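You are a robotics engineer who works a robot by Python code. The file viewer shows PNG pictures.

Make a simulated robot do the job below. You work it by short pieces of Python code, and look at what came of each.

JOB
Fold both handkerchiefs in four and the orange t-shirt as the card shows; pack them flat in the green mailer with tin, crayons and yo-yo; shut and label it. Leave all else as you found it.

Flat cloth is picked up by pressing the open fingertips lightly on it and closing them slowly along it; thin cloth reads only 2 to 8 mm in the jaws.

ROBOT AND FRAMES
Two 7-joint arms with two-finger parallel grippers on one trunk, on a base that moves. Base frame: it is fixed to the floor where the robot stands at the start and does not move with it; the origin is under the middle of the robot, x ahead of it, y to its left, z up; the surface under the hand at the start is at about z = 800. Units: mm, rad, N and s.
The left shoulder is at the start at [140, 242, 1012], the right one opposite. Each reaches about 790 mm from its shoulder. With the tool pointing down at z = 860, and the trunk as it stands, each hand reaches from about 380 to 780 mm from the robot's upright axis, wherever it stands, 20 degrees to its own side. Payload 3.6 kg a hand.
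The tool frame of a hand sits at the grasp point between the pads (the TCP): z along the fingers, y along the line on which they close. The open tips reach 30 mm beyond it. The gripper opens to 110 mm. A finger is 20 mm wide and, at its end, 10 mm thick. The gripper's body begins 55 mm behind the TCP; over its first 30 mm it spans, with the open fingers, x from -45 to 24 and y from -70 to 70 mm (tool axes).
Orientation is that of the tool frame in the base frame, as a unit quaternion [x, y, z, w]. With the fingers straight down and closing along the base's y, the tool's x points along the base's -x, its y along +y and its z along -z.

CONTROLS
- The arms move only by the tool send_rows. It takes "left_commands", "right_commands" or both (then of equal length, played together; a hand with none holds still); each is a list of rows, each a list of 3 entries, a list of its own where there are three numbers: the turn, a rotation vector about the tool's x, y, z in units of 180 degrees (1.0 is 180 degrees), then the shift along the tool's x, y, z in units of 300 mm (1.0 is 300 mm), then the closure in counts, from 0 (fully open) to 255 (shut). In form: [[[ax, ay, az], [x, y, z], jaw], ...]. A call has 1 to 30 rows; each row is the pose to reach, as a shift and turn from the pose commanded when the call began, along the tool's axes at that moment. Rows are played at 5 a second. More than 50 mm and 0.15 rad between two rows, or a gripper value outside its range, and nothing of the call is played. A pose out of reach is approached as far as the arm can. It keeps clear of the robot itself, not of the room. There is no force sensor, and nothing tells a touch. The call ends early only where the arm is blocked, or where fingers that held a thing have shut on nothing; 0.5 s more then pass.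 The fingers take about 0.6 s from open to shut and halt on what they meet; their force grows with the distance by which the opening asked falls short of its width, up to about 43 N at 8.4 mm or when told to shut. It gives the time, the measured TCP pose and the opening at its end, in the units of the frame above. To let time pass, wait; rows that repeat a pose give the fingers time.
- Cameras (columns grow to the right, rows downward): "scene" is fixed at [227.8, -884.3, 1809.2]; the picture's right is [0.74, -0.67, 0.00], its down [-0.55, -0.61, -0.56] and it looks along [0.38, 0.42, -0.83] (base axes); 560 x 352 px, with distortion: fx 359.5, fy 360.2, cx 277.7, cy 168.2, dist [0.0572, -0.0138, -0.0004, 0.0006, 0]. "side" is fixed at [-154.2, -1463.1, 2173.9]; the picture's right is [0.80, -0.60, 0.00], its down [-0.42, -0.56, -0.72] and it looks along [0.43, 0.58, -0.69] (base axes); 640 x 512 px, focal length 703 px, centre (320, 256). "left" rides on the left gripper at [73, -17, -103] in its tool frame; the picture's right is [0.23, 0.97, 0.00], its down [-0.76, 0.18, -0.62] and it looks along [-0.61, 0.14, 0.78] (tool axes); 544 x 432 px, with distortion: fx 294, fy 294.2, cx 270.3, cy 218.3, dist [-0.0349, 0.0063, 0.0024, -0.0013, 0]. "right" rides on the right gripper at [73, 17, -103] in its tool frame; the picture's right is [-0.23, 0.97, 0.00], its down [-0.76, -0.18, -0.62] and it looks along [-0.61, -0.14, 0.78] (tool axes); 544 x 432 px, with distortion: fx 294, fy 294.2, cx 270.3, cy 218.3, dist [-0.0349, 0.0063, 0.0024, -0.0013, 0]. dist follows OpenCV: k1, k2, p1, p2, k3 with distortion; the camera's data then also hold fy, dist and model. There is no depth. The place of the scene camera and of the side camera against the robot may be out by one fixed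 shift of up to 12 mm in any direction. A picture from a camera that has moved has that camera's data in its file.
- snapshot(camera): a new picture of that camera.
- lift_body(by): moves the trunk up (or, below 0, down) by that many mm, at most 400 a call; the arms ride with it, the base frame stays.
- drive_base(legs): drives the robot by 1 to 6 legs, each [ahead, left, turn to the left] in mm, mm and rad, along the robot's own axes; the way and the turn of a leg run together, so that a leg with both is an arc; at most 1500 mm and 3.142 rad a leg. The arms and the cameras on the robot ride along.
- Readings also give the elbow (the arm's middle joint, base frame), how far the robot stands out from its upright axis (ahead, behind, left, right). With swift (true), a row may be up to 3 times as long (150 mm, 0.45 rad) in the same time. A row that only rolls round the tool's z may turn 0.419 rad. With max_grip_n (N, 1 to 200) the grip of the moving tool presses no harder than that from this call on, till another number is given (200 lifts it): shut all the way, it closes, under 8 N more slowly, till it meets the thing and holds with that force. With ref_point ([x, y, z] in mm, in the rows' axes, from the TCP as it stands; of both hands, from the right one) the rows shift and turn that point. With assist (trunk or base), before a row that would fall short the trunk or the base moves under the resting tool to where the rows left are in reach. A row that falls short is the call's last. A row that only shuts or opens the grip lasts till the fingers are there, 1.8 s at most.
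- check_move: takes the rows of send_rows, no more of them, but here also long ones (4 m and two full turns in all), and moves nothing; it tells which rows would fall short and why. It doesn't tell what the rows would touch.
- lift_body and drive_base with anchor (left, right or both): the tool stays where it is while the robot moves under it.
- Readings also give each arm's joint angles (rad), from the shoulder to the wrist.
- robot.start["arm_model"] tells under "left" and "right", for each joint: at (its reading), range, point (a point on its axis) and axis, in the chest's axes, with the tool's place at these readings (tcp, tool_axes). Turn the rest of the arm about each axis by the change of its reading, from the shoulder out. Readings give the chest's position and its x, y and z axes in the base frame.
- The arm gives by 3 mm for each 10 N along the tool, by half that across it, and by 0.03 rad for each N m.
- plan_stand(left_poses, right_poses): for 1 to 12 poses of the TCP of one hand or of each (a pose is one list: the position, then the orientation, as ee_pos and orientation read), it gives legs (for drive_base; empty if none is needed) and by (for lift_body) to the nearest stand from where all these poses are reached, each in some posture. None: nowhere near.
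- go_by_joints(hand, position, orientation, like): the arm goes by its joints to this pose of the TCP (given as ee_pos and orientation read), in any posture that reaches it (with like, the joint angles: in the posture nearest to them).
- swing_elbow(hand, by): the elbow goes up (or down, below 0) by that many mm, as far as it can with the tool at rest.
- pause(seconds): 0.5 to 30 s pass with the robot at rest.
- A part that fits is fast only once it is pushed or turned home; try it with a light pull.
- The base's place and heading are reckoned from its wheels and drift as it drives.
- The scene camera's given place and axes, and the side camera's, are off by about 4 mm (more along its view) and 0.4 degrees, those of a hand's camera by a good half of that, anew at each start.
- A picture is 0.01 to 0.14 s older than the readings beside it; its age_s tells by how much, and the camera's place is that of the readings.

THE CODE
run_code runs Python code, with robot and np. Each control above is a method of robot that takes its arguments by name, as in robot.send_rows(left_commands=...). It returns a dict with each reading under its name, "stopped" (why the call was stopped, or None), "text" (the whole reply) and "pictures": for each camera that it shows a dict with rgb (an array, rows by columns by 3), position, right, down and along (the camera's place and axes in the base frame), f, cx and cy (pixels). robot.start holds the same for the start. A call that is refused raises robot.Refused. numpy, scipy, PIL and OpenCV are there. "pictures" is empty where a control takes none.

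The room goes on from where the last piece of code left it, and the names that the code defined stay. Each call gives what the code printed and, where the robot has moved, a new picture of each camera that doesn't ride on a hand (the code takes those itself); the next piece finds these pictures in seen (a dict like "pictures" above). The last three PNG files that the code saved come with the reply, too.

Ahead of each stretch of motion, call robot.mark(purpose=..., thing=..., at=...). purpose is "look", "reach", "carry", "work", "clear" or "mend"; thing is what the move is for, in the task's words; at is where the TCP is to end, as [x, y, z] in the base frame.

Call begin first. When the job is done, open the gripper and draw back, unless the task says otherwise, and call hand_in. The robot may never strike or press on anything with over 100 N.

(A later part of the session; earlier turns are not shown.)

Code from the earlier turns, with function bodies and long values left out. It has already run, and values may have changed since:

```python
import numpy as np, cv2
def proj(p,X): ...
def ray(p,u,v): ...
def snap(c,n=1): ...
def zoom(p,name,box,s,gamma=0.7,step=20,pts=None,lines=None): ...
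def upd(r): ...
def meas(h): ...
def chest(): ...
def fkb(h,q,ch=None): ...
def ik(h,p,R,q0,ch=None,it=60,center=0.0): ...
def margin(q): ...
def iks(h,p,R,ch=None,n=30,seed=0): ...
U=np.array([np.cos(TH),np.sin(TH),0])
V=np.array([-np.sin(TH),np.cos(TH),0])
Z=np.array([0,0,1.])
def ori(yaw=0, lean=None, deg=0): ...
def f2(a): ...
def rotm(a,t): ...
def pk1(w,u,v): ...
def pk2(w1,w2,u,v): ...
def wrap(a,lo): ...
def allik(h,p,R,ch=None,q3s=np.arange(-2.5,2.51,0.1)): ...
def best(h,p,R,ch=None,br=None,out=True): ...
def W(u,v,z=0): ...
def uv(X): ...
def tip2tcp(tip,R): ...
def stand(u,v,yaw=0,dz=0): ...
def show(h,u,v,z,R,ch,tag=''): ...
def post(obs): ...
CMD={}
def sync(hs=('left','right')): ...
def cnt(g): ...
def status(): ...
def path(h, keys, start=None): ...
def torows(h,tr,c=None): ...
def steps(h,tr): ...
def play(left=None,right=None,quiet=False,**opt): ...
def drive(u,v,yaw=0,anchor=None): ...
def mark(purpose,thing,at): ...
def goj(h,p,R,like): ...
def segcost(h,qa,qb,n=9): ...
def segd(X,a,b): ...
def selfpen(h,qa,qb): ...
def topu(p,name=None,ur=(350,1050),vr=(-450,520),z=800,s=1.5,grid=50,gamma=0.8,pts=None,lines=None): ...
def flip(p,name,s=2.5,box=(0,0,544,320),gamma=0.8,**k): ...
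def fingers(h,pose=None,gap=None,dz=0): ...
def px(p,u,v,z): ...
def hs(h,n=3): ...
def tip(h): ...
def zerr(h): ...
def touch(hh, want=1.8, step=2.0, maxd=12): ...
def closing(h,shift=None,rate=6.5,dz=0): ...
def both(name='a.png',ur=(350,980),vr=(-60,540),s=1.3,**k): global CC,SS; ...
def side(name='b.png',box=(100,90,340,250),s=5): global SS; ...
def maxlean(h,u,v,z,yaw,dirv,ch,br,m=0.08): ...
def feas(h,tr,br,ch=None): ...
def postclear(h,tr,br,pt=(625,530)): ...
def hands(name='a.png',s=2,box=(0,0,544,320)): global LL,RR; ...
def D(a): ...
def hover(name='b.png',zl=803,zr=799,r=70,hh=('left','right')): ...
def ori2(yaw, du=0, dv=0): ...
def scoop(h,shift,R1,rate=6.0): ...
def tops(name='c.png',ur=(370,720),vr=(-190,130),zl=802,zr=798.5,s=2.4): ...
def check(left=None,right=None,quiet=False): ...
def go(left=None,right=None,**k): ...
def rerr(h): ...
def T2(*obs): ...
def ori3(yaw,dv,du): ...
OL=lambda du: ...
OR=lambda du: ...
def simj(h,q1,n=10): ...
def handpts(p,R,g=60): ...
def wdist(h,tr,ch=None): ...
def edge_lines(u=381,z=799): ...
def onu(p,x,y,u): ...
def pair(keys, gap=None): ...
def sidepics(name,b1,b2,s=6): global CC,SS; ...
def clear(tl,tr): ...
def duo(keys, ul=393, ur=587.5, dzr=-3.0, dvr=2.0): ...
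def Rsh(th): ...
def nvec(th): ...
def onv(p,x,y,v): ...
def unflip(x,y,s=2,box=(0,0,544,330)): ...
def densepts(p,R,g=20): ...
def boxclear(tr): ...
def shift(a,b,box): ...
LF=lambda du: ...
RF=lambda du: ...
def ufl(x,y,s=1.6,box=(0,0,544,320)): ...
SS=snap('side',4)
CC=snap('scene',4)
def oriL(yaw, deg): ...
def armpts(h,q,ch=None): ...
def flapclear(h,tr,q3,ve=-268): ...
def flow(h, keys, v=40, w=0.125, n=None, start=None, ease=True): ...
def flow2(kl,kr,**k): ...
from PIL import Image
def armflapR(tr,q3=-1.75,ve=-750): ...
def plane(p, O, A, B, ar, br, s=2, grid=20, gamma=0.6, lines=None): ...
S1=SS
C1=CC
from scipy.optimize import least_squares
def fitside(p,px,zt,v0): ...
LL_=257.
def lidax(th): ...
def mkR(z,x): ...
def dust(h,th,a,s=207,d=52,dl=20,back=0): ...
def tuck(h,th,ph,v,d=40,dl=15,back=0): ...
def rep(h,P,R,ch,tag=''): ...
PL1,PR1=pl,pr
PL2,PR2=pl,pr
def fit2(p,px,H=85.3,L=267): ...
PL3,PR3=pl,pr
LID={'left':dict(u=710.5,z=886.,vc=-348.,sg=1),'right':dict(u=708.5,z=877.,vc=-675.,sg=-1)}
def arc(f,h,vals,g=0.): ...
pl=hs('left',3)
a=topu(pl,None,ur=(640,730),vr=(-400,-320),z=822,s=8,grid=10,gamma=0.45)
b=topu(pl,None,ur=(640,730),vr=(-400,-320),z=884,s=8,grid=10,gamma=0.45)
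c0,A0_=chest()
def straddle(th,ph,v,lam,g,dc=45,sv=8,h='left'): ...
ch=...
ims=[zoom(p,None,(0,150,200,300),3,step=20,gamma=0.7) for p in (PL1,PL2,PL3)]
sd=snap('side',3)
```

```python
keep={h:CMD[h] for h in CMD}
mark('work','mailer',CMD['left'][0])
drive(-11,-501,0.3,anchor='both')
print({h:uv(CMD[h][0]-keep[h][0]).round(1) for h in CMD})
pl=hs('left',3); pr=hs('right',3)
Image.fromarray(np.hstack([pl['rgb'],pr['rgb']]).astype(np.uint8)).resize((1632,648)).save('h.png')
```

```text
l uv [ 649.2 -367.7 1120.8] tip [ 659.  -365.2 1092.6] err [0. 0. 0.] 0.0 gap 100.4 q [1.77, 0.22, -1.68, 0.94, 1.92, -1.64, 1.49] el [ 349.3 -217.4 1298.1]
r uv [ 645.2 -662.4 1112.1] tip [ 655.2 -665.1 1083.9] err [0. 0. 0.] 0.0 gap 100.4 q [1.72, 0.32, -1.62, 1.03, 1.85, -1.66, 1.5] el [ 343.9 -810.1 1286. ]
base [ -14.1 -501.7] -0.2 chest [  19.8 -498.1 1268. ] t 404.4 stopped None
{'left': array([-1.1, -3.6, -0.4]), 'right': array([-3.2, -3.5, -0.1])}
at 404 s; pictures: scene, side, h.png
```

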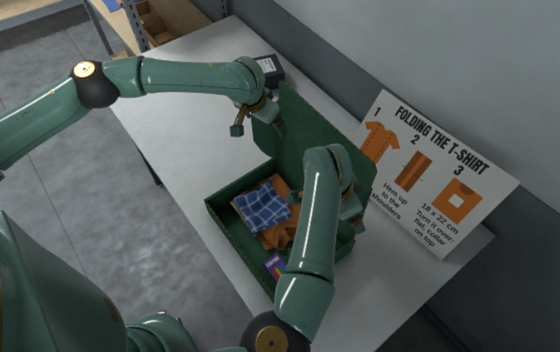

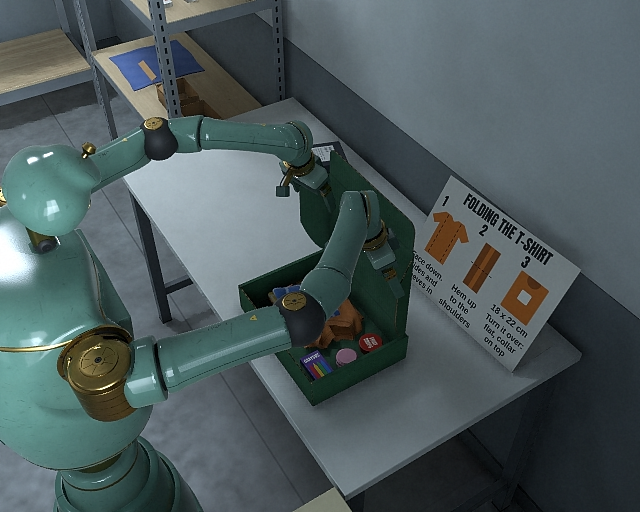

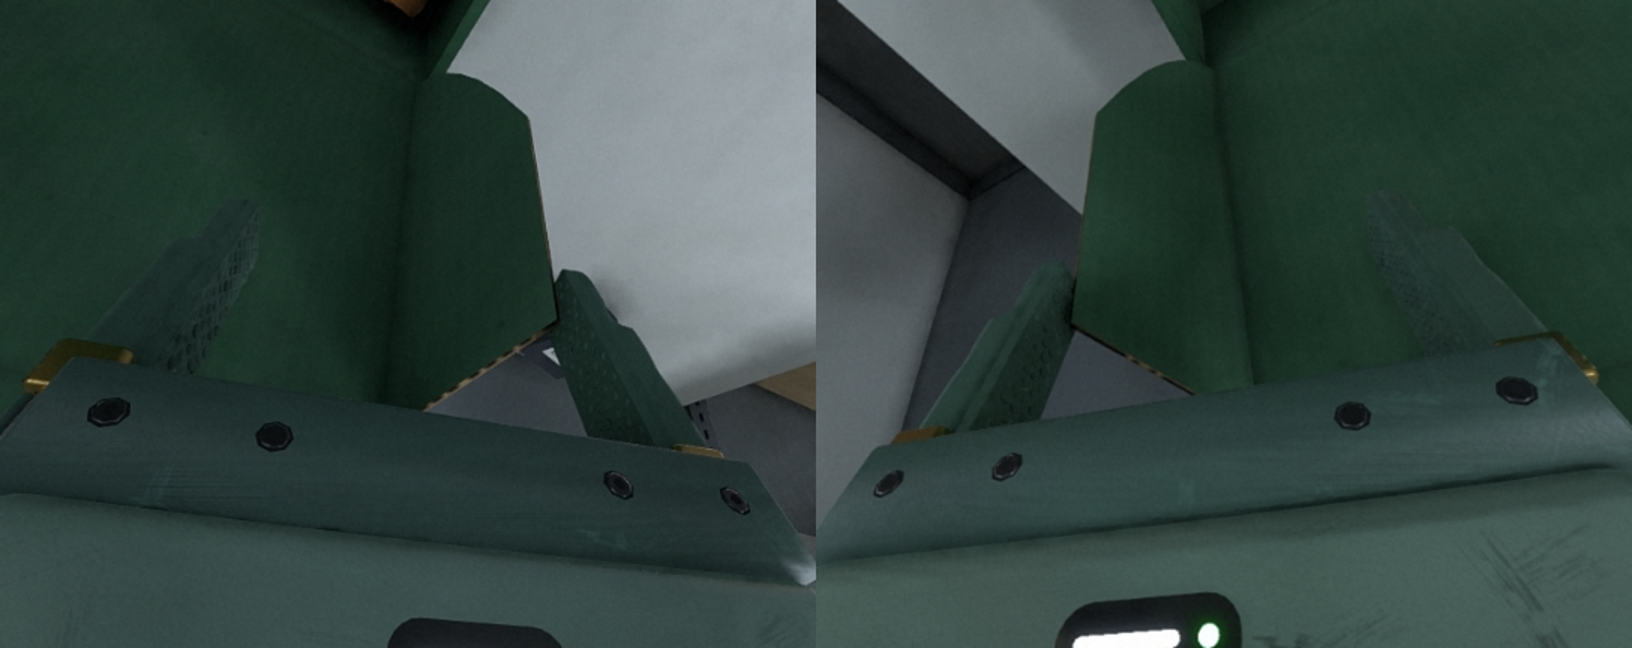

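```python
PL4,PR4=pl,pr
def lidlines(h,th,a):
    M=LID[h]; es,n=lidax(th); ed=M['sg']*V*np.cos(np.radians(a))+n*np.sin(np.radians(a)); H=W(M['u'],M['vc'],M['z']); sg=M['sg']
    out=[[H+s*es+d*ed for s,d in ((0,0),(252,0),(252,4),(227,76.5),(115,77),(52,52),(15,28),(3,8),(0,0))]]
    for dv in (4.5,14.5): out.append([H+sg*V*dv-Z*0.5,H+sg*V*dv-U*262-Z*0.5])
    return out
a=zoom(pl,None,(230,0,420,290),3.6,step=20,gamma=0.45,lines=lidlines('left',90,60)); b=zoom(pr,None,(130,0,320,290),3.6,step=20,gamma=0.45,lines=lidlines('right',90,60))
Image.fromarray(np.hstack([a,b])).save('a.png')
a=zoom(pl,None,(230,0,420,290),3.6,step=20,gamma=0.45); b=zoom(pr,None,(130,0,320,290),3.6,step=20,gamma=0.45)
Image.fromarray(np.hstack([a,b])).save('b.png')
```

```text
at 404 s; pictures: a.png, b.png
```

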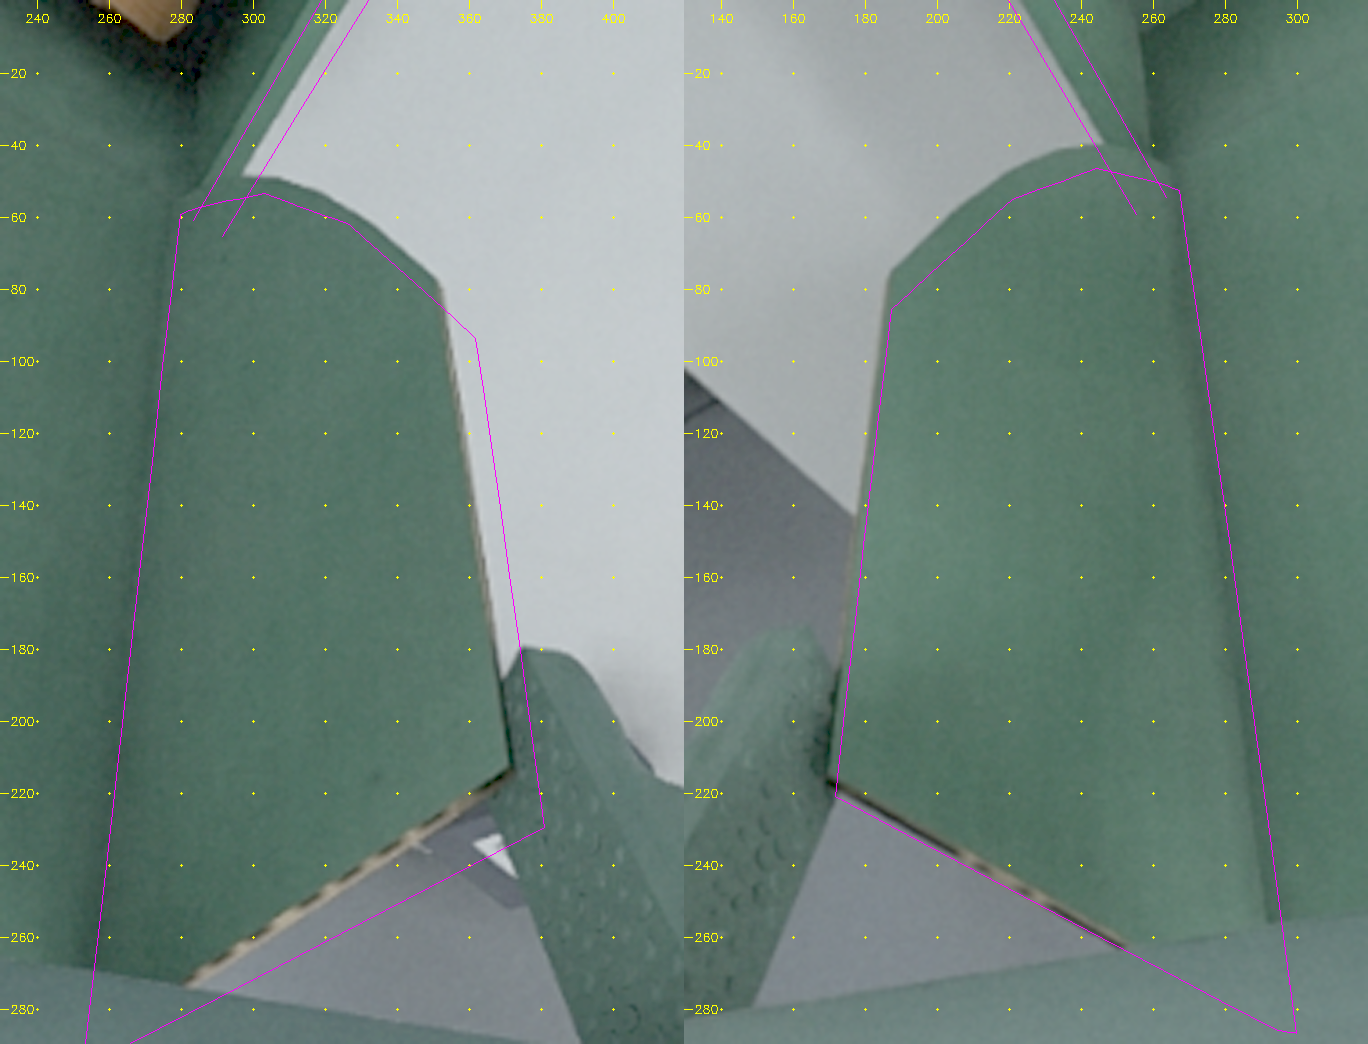

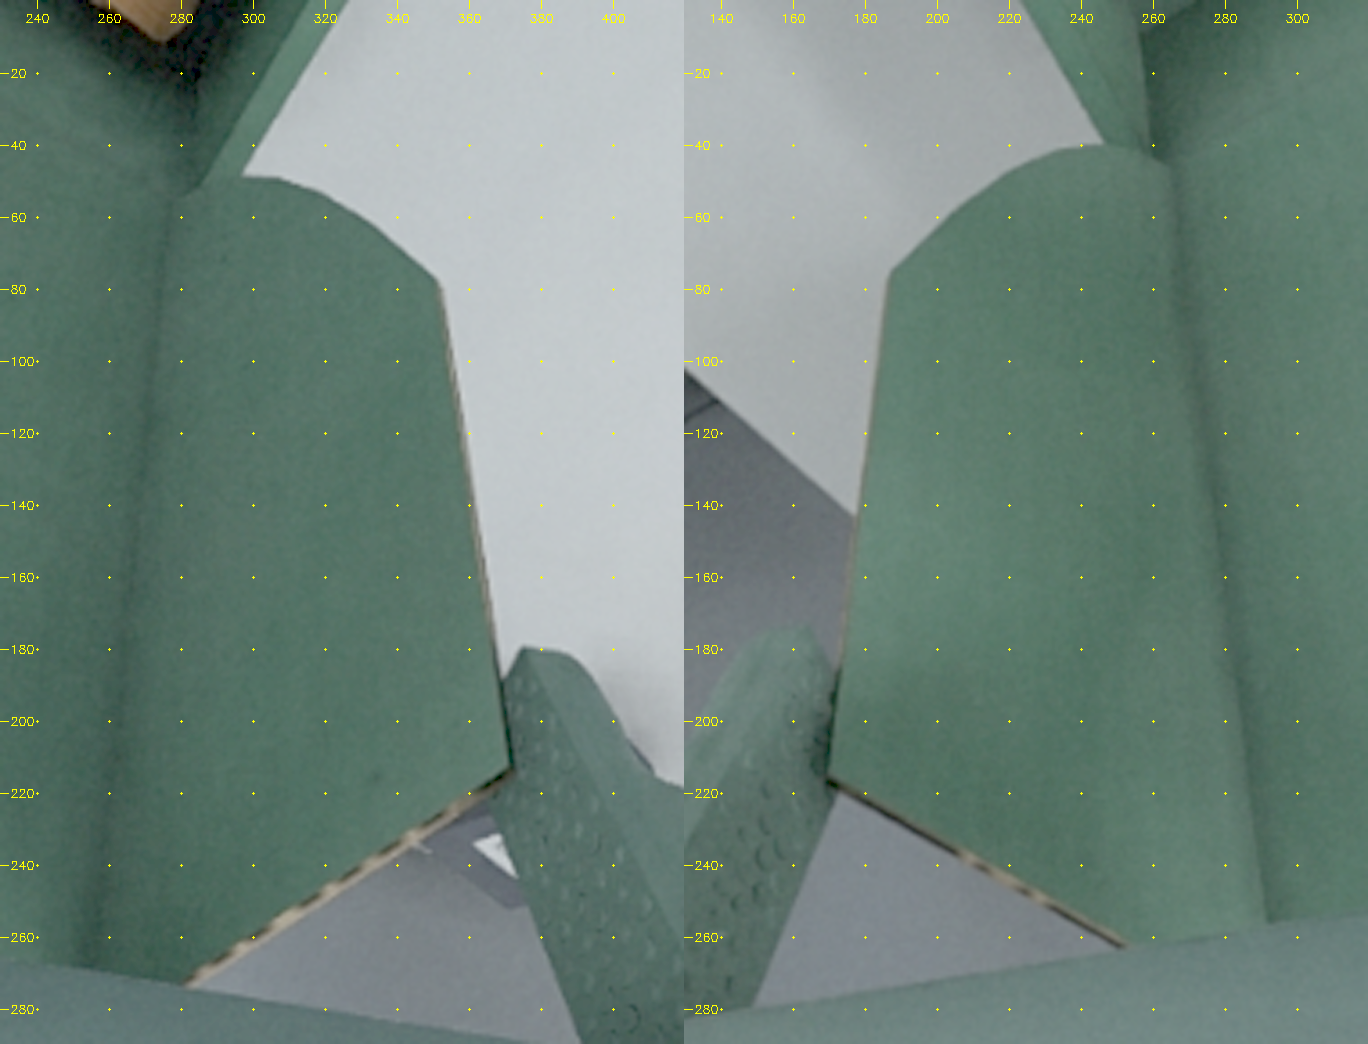

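```python
def linedist(p,A,B,q):
    d=ray(p,*q); n=np.cross(d,B-A); n/=np.linalg.norm(n); t=np.linalg.norm((A+B)/2-p['position']); return (A-p['position'])@n/t*294
def fitlid(h,p,corner,knee,crease,wall,root,pad):
    M0=dict(LID[h]); sg=M0['sg']; P,R=meas(h)
    def res(x):
        u,vc,z,th,a=x; es,n=lidax(th); ed=sg*V*np.cos(np.radians(a))+n*np.sin(np.radians(a)); H=W(u,vc,z)
        C=H+227*es+76.5*ed; K=H+114*es+76.5*ed
        r=list(proj(p,C)-corner)+list(proj(p,K)-knee)+[0.5*linedist(p,H+n*1.5-sg*V*1.5,H+252*es+n*1.5-sg*V*1.5,q) for q in crease]+[linedist(p,H+sg*V*14.5,H+sg*V*14.5-U*100,q) for q in wall]
        r+=list(0.3*(proj(p,H+es*2)-root))+[(z-M0['z'])/3,(abs(R.inv().apply(C-P)[1])-pad)]
        return np.array(r)
    r=least_squares(res,[M0['u'],M0['vc'],M0['z'],90,60]); print(h,r.x.round(1),r.fun.round(1)); return r.x
xl=fitlid('left',pl,(372,213),(352,78),[(271,120),(257,240)],[(297,48),(326,0)],(278,55),49.5)
xr=fitlid('right',pr,(169.5,215.5),(187,75),[(274,120),(289,240)],[(246,39),(223.5,0)],(265,46),49.5)
```

```text
left [ 710.5 -351.1  883.5   89.6   66.3] [-0.  -0.3  1.1  0.3  1.2  1.1  0.7  0.5 -0.3  0.7 -0.8 -1. ]
right [ 701.6 -673.6  876.4   90.8   61.6] [ 0.  -0.7 -1.7  0.9 -1.6 -2.2 -0.8 -1.2  0.1  0.2 -0.2 -1.6]
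at 404 s; pictures: none, as the robot has not moved
```

```python
LID={'left':dict(u=710.5,z=883.5,vc=-351.,sg=1),'right':dict(u=702.,z=876.5,vc=-674.,sg=-1)}
GR={'left':dict(s=201,d=55,dl=22),'right':dict(s=202,d=60,dl=36)}
T={}
for h in LID:
    P,R=dust(h,90,94,**GR[h]); Pm,_=dust(h,90,94,back=9,**GR[h])
    T[h]=path(h,[(Pm,R,24,4),(P,R,14,2)])
mark('work','mailer',T['left'][-1][0])
go(**T)
pl=hs('left',3); pr=hs('right',3)
a=zoom(pl,None,(190,0,380,290),3.6,step=20,gamma=0.45,lines=lidlines('left',90,89)); b=zoom(pr,None,(170,0,360,290),3.6,step=20,gamma=0.45,lines=lidlines('right',90,89))
Image.fromarray(np.hstack([a,b])).save('a.png')
```

```text
l uv [ 644.7 -354.7 1112.1] tip [ 655.9 -353.8 1084.3] err [ 0.2  1.  -0.2] 0.002 gap 74.1 q [1.74, 0.33, -1.65, 1.09, 1.83, -1.55, 1.33] el [ 344.1 -182.7 1289. ]
r uv [ 625.5 -668.6 1102.8] tip [ 642.9 -669.8 1078.5] err [ 0.9 -0.   0. ] 0.005 gap 73.5 q [1.68, 0.54, -1.64, 1.48, 1.45, -1.43, 1.54] el [ 320.7 -876.3 1272. ]
base [ -14.  -501.7] -0.2 chest [  20.6 -498.1 1267.9] t 406.4 stopped None
at 407 s; pictures: scene, side, a.png
```

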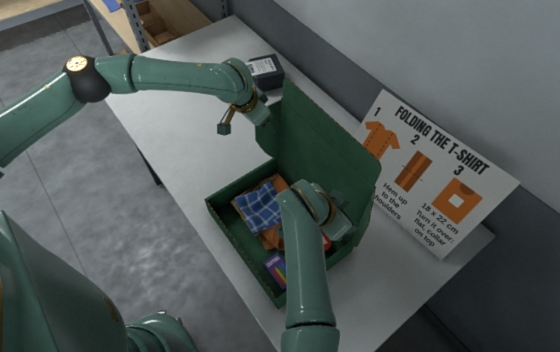

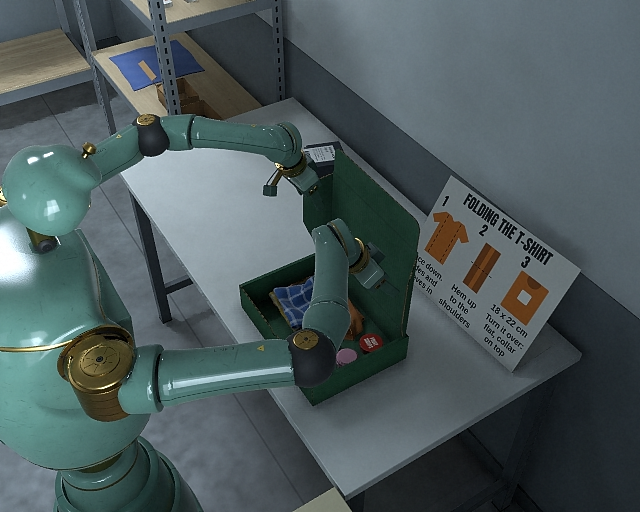

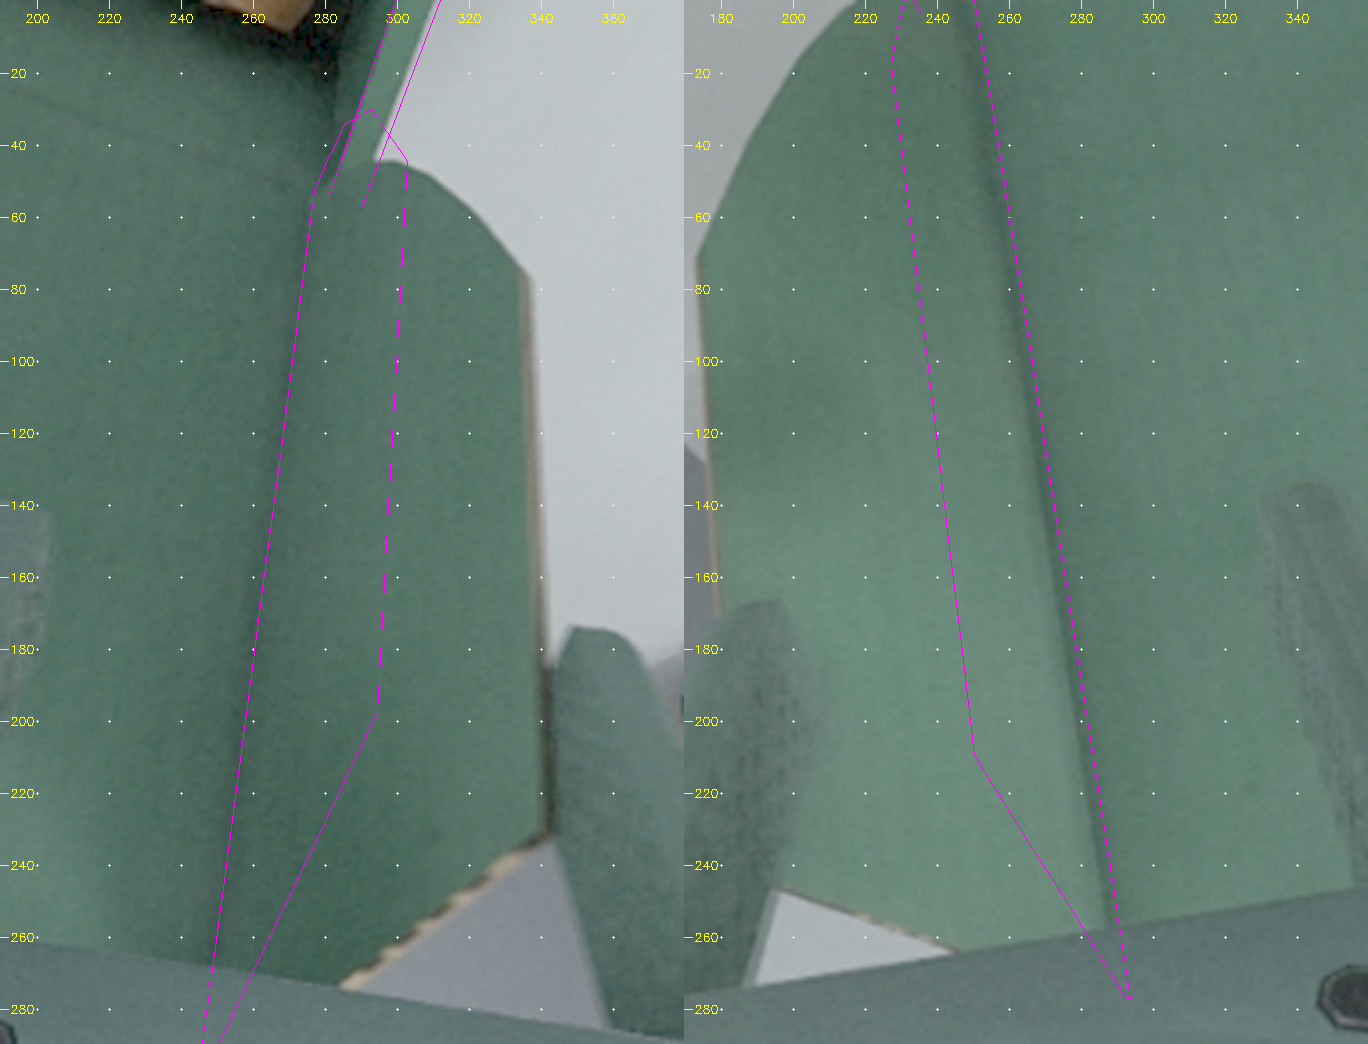

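```python
pl=hs('left',3); pr=hs('right',3)
r=robot.snapshot(camera='left'); upd(r); status()
Image.fromarray((255*(np.hstack([pl['rgb'],pr['rgb']])/255.)**0.6).astype(np.uint8)).resize((1632,648)).save('h.png')
sidepics('a.png',(215,50,415,290),(255,120,455,360),s=4.4)
```

```text
l uv [ 644.7 -354.7 1112.1] tip [ 655.9 -353.8 1084.3] err [ 0.2  1.  -0.2] 0.002 gap 74.1 q [1.74, 0.33, -1.65, 1.09, 1.83, -1.55, 1.33] el [ 344.1 -182.7 1289. ]
r uv [ 625.5 -668.6 1102.8] tip [ 642.9 -669.8 1078.5] err [ 0.9 -0.   0. ] 0.005 gap 73.5 q [1.68, 0.54, -1.64, 1.48, 1.45, -1.43, 1.54] el [ 320.7 -876.3 1272. ]
base [ -14.  -501.7] -0.2 chest [  20.6 -498.1 1267.9] t 406.4 stopped None
at 411 s; pictures: h.png, a.png
```

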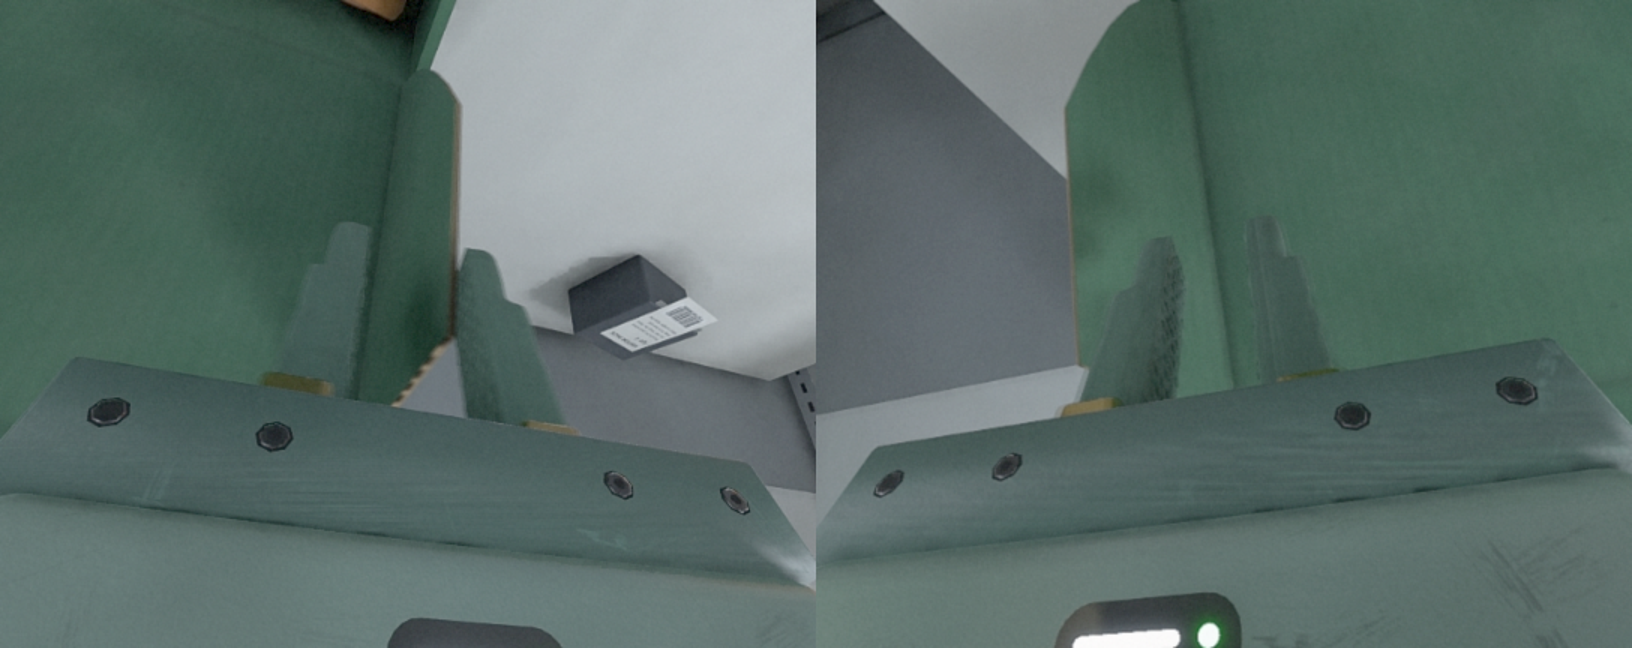

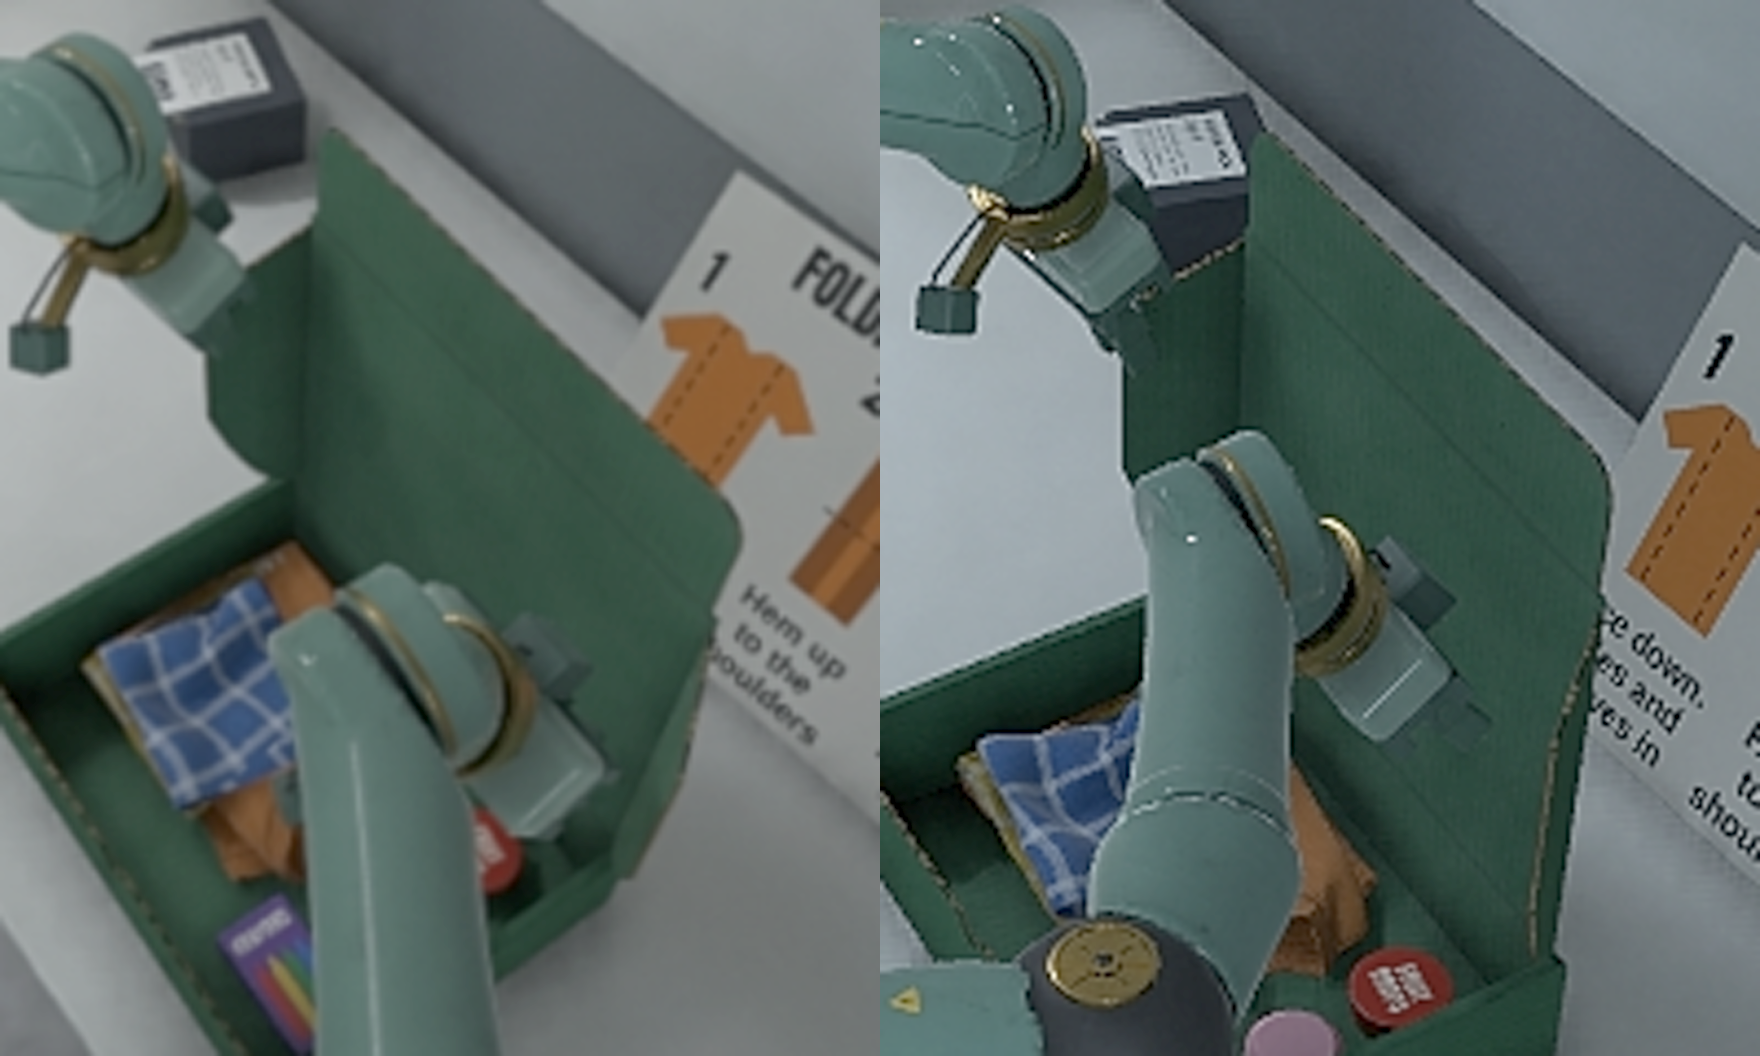

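```python
upd(robot.pause(seconds=0.5)); status()
pl=hs('left',3); pr=hs('right',3); PL5,PR5=pl,pr
a=zoom(pl,None,(190,0,380,290),3.6,step=20,gamma=0.45,lines=lidlines('left',93,89)); b=zoom(pr,None,(140,0,330,290),3.6,step=20,gamma=0.45,lines=lidlines('right',93,50))
Image.fromarray(np.hstack([a,b])).save('b.png')
sidepics('a.png',(215,50,415,290),(255,120,455,360),s=4.4)
```

```text
l uv [ 645.  -355.  1112.4] tip [ 656.3 -354.2 1084.6] err [0.6 0.6 0.1] 0.006 gap 13.9 q [1.74, 0.33, -1.65, 1.09, 1.83, -1.56, 1.33] el [ 344.1 -182.7 1289. ]
r uv [ 624.9 -668.4 1102.5] tip [ 642.5 -669.6 1078.2] err [ 0.4  0.2 -0.3] 0.003 gap 13.6 q [1.68, 0.54, -1.64, 1.49, 1.45, -1.44, 1.54] el [ 320.7 -876.3 1272. ]
base [ -14.  -501.7] -0.2 chest [  20.5 -498.  1267.9] t 411.6 stopped None
at 412 s; pictures: scene, side, b.png, a.png
```

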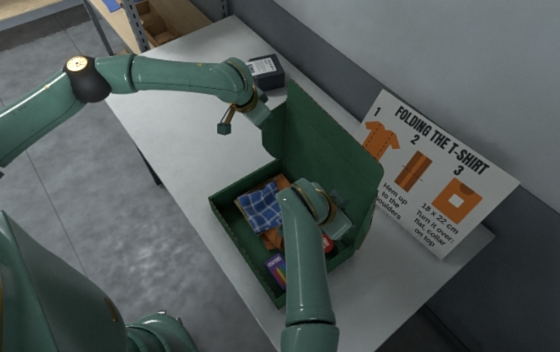

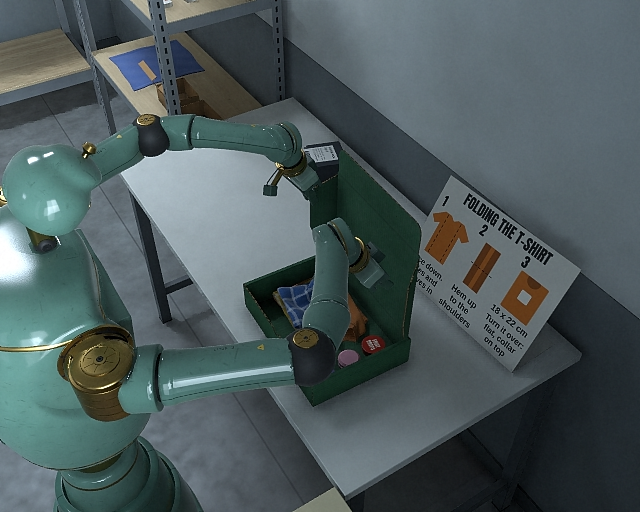

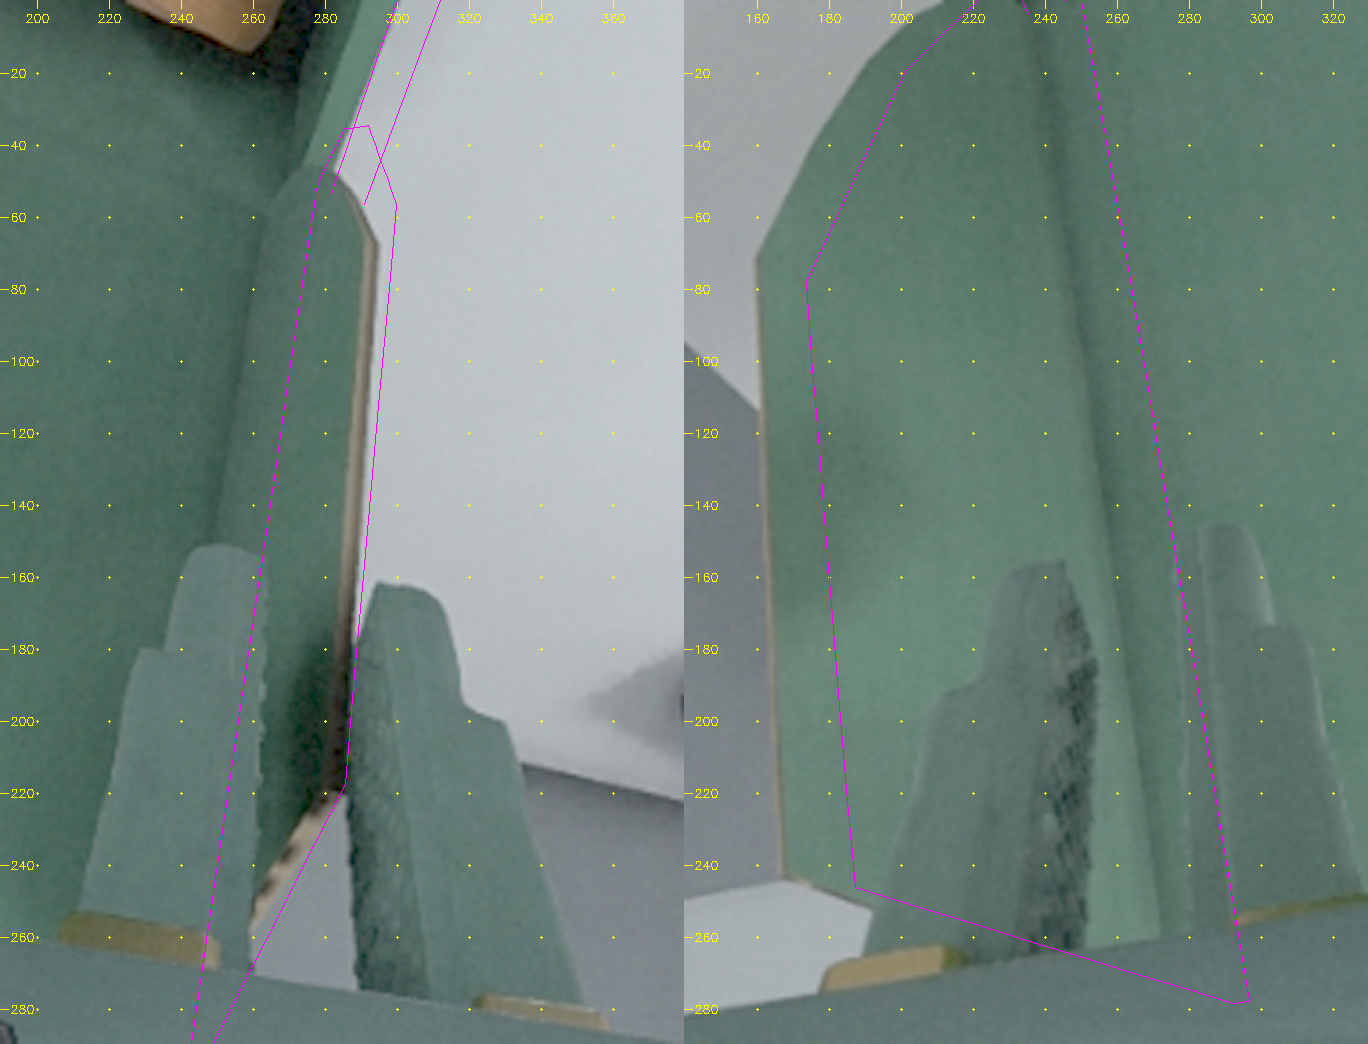

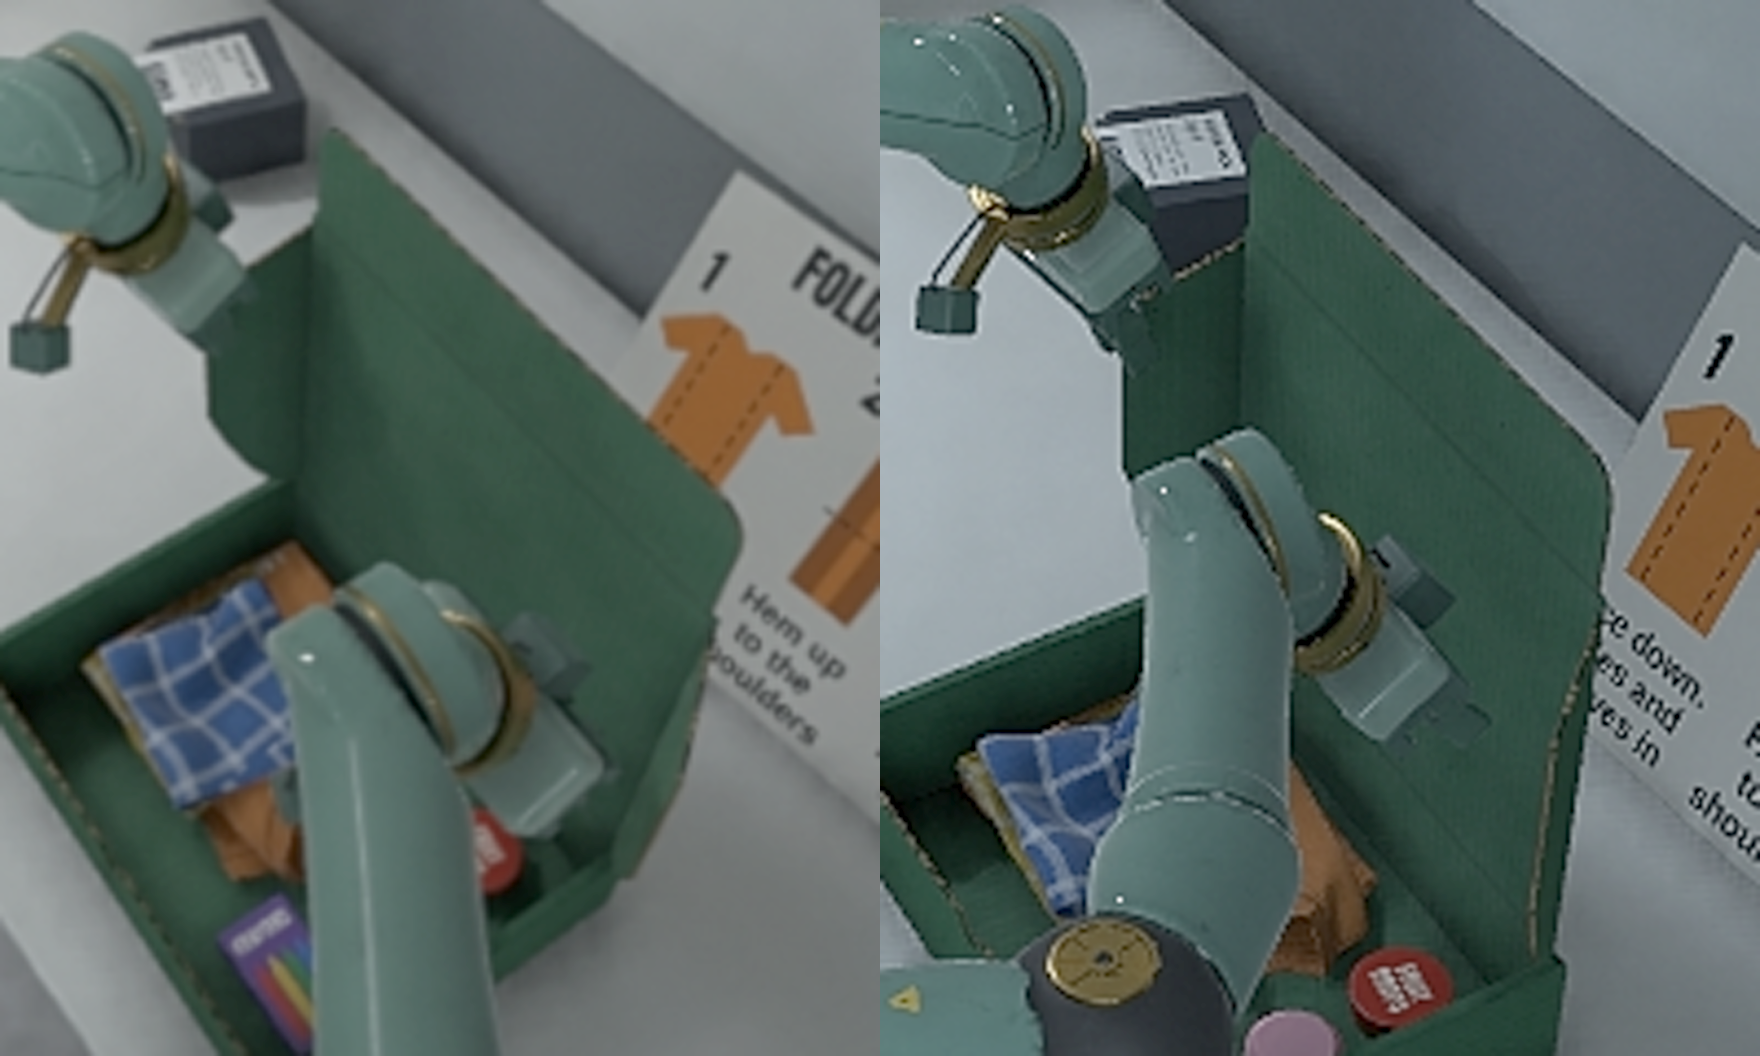

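```python
def rect(p,z): return topu(p,None,ur=(400,760),vr=(-740,-290),z=z,s=2,grid=20,gamma=0.6)
Image.fromarray(np.vstack([np.hstack([rect(S1,895),rect(SS,895)]),np.hstack([rect(C1,895),rect(CC,895)])])).save('a.png')
a=zoom(pl,None,(190,0,380,290),3.6,step=10,gamma=0.45); b=zoom(pr,None,(140,0,330,290),3.6,step=10,gamma=0.45)
Image.fromarray(np.hstack([a,b])).save('b.png')
```

```text
at 412 s; pictures: a.png, b.png
```

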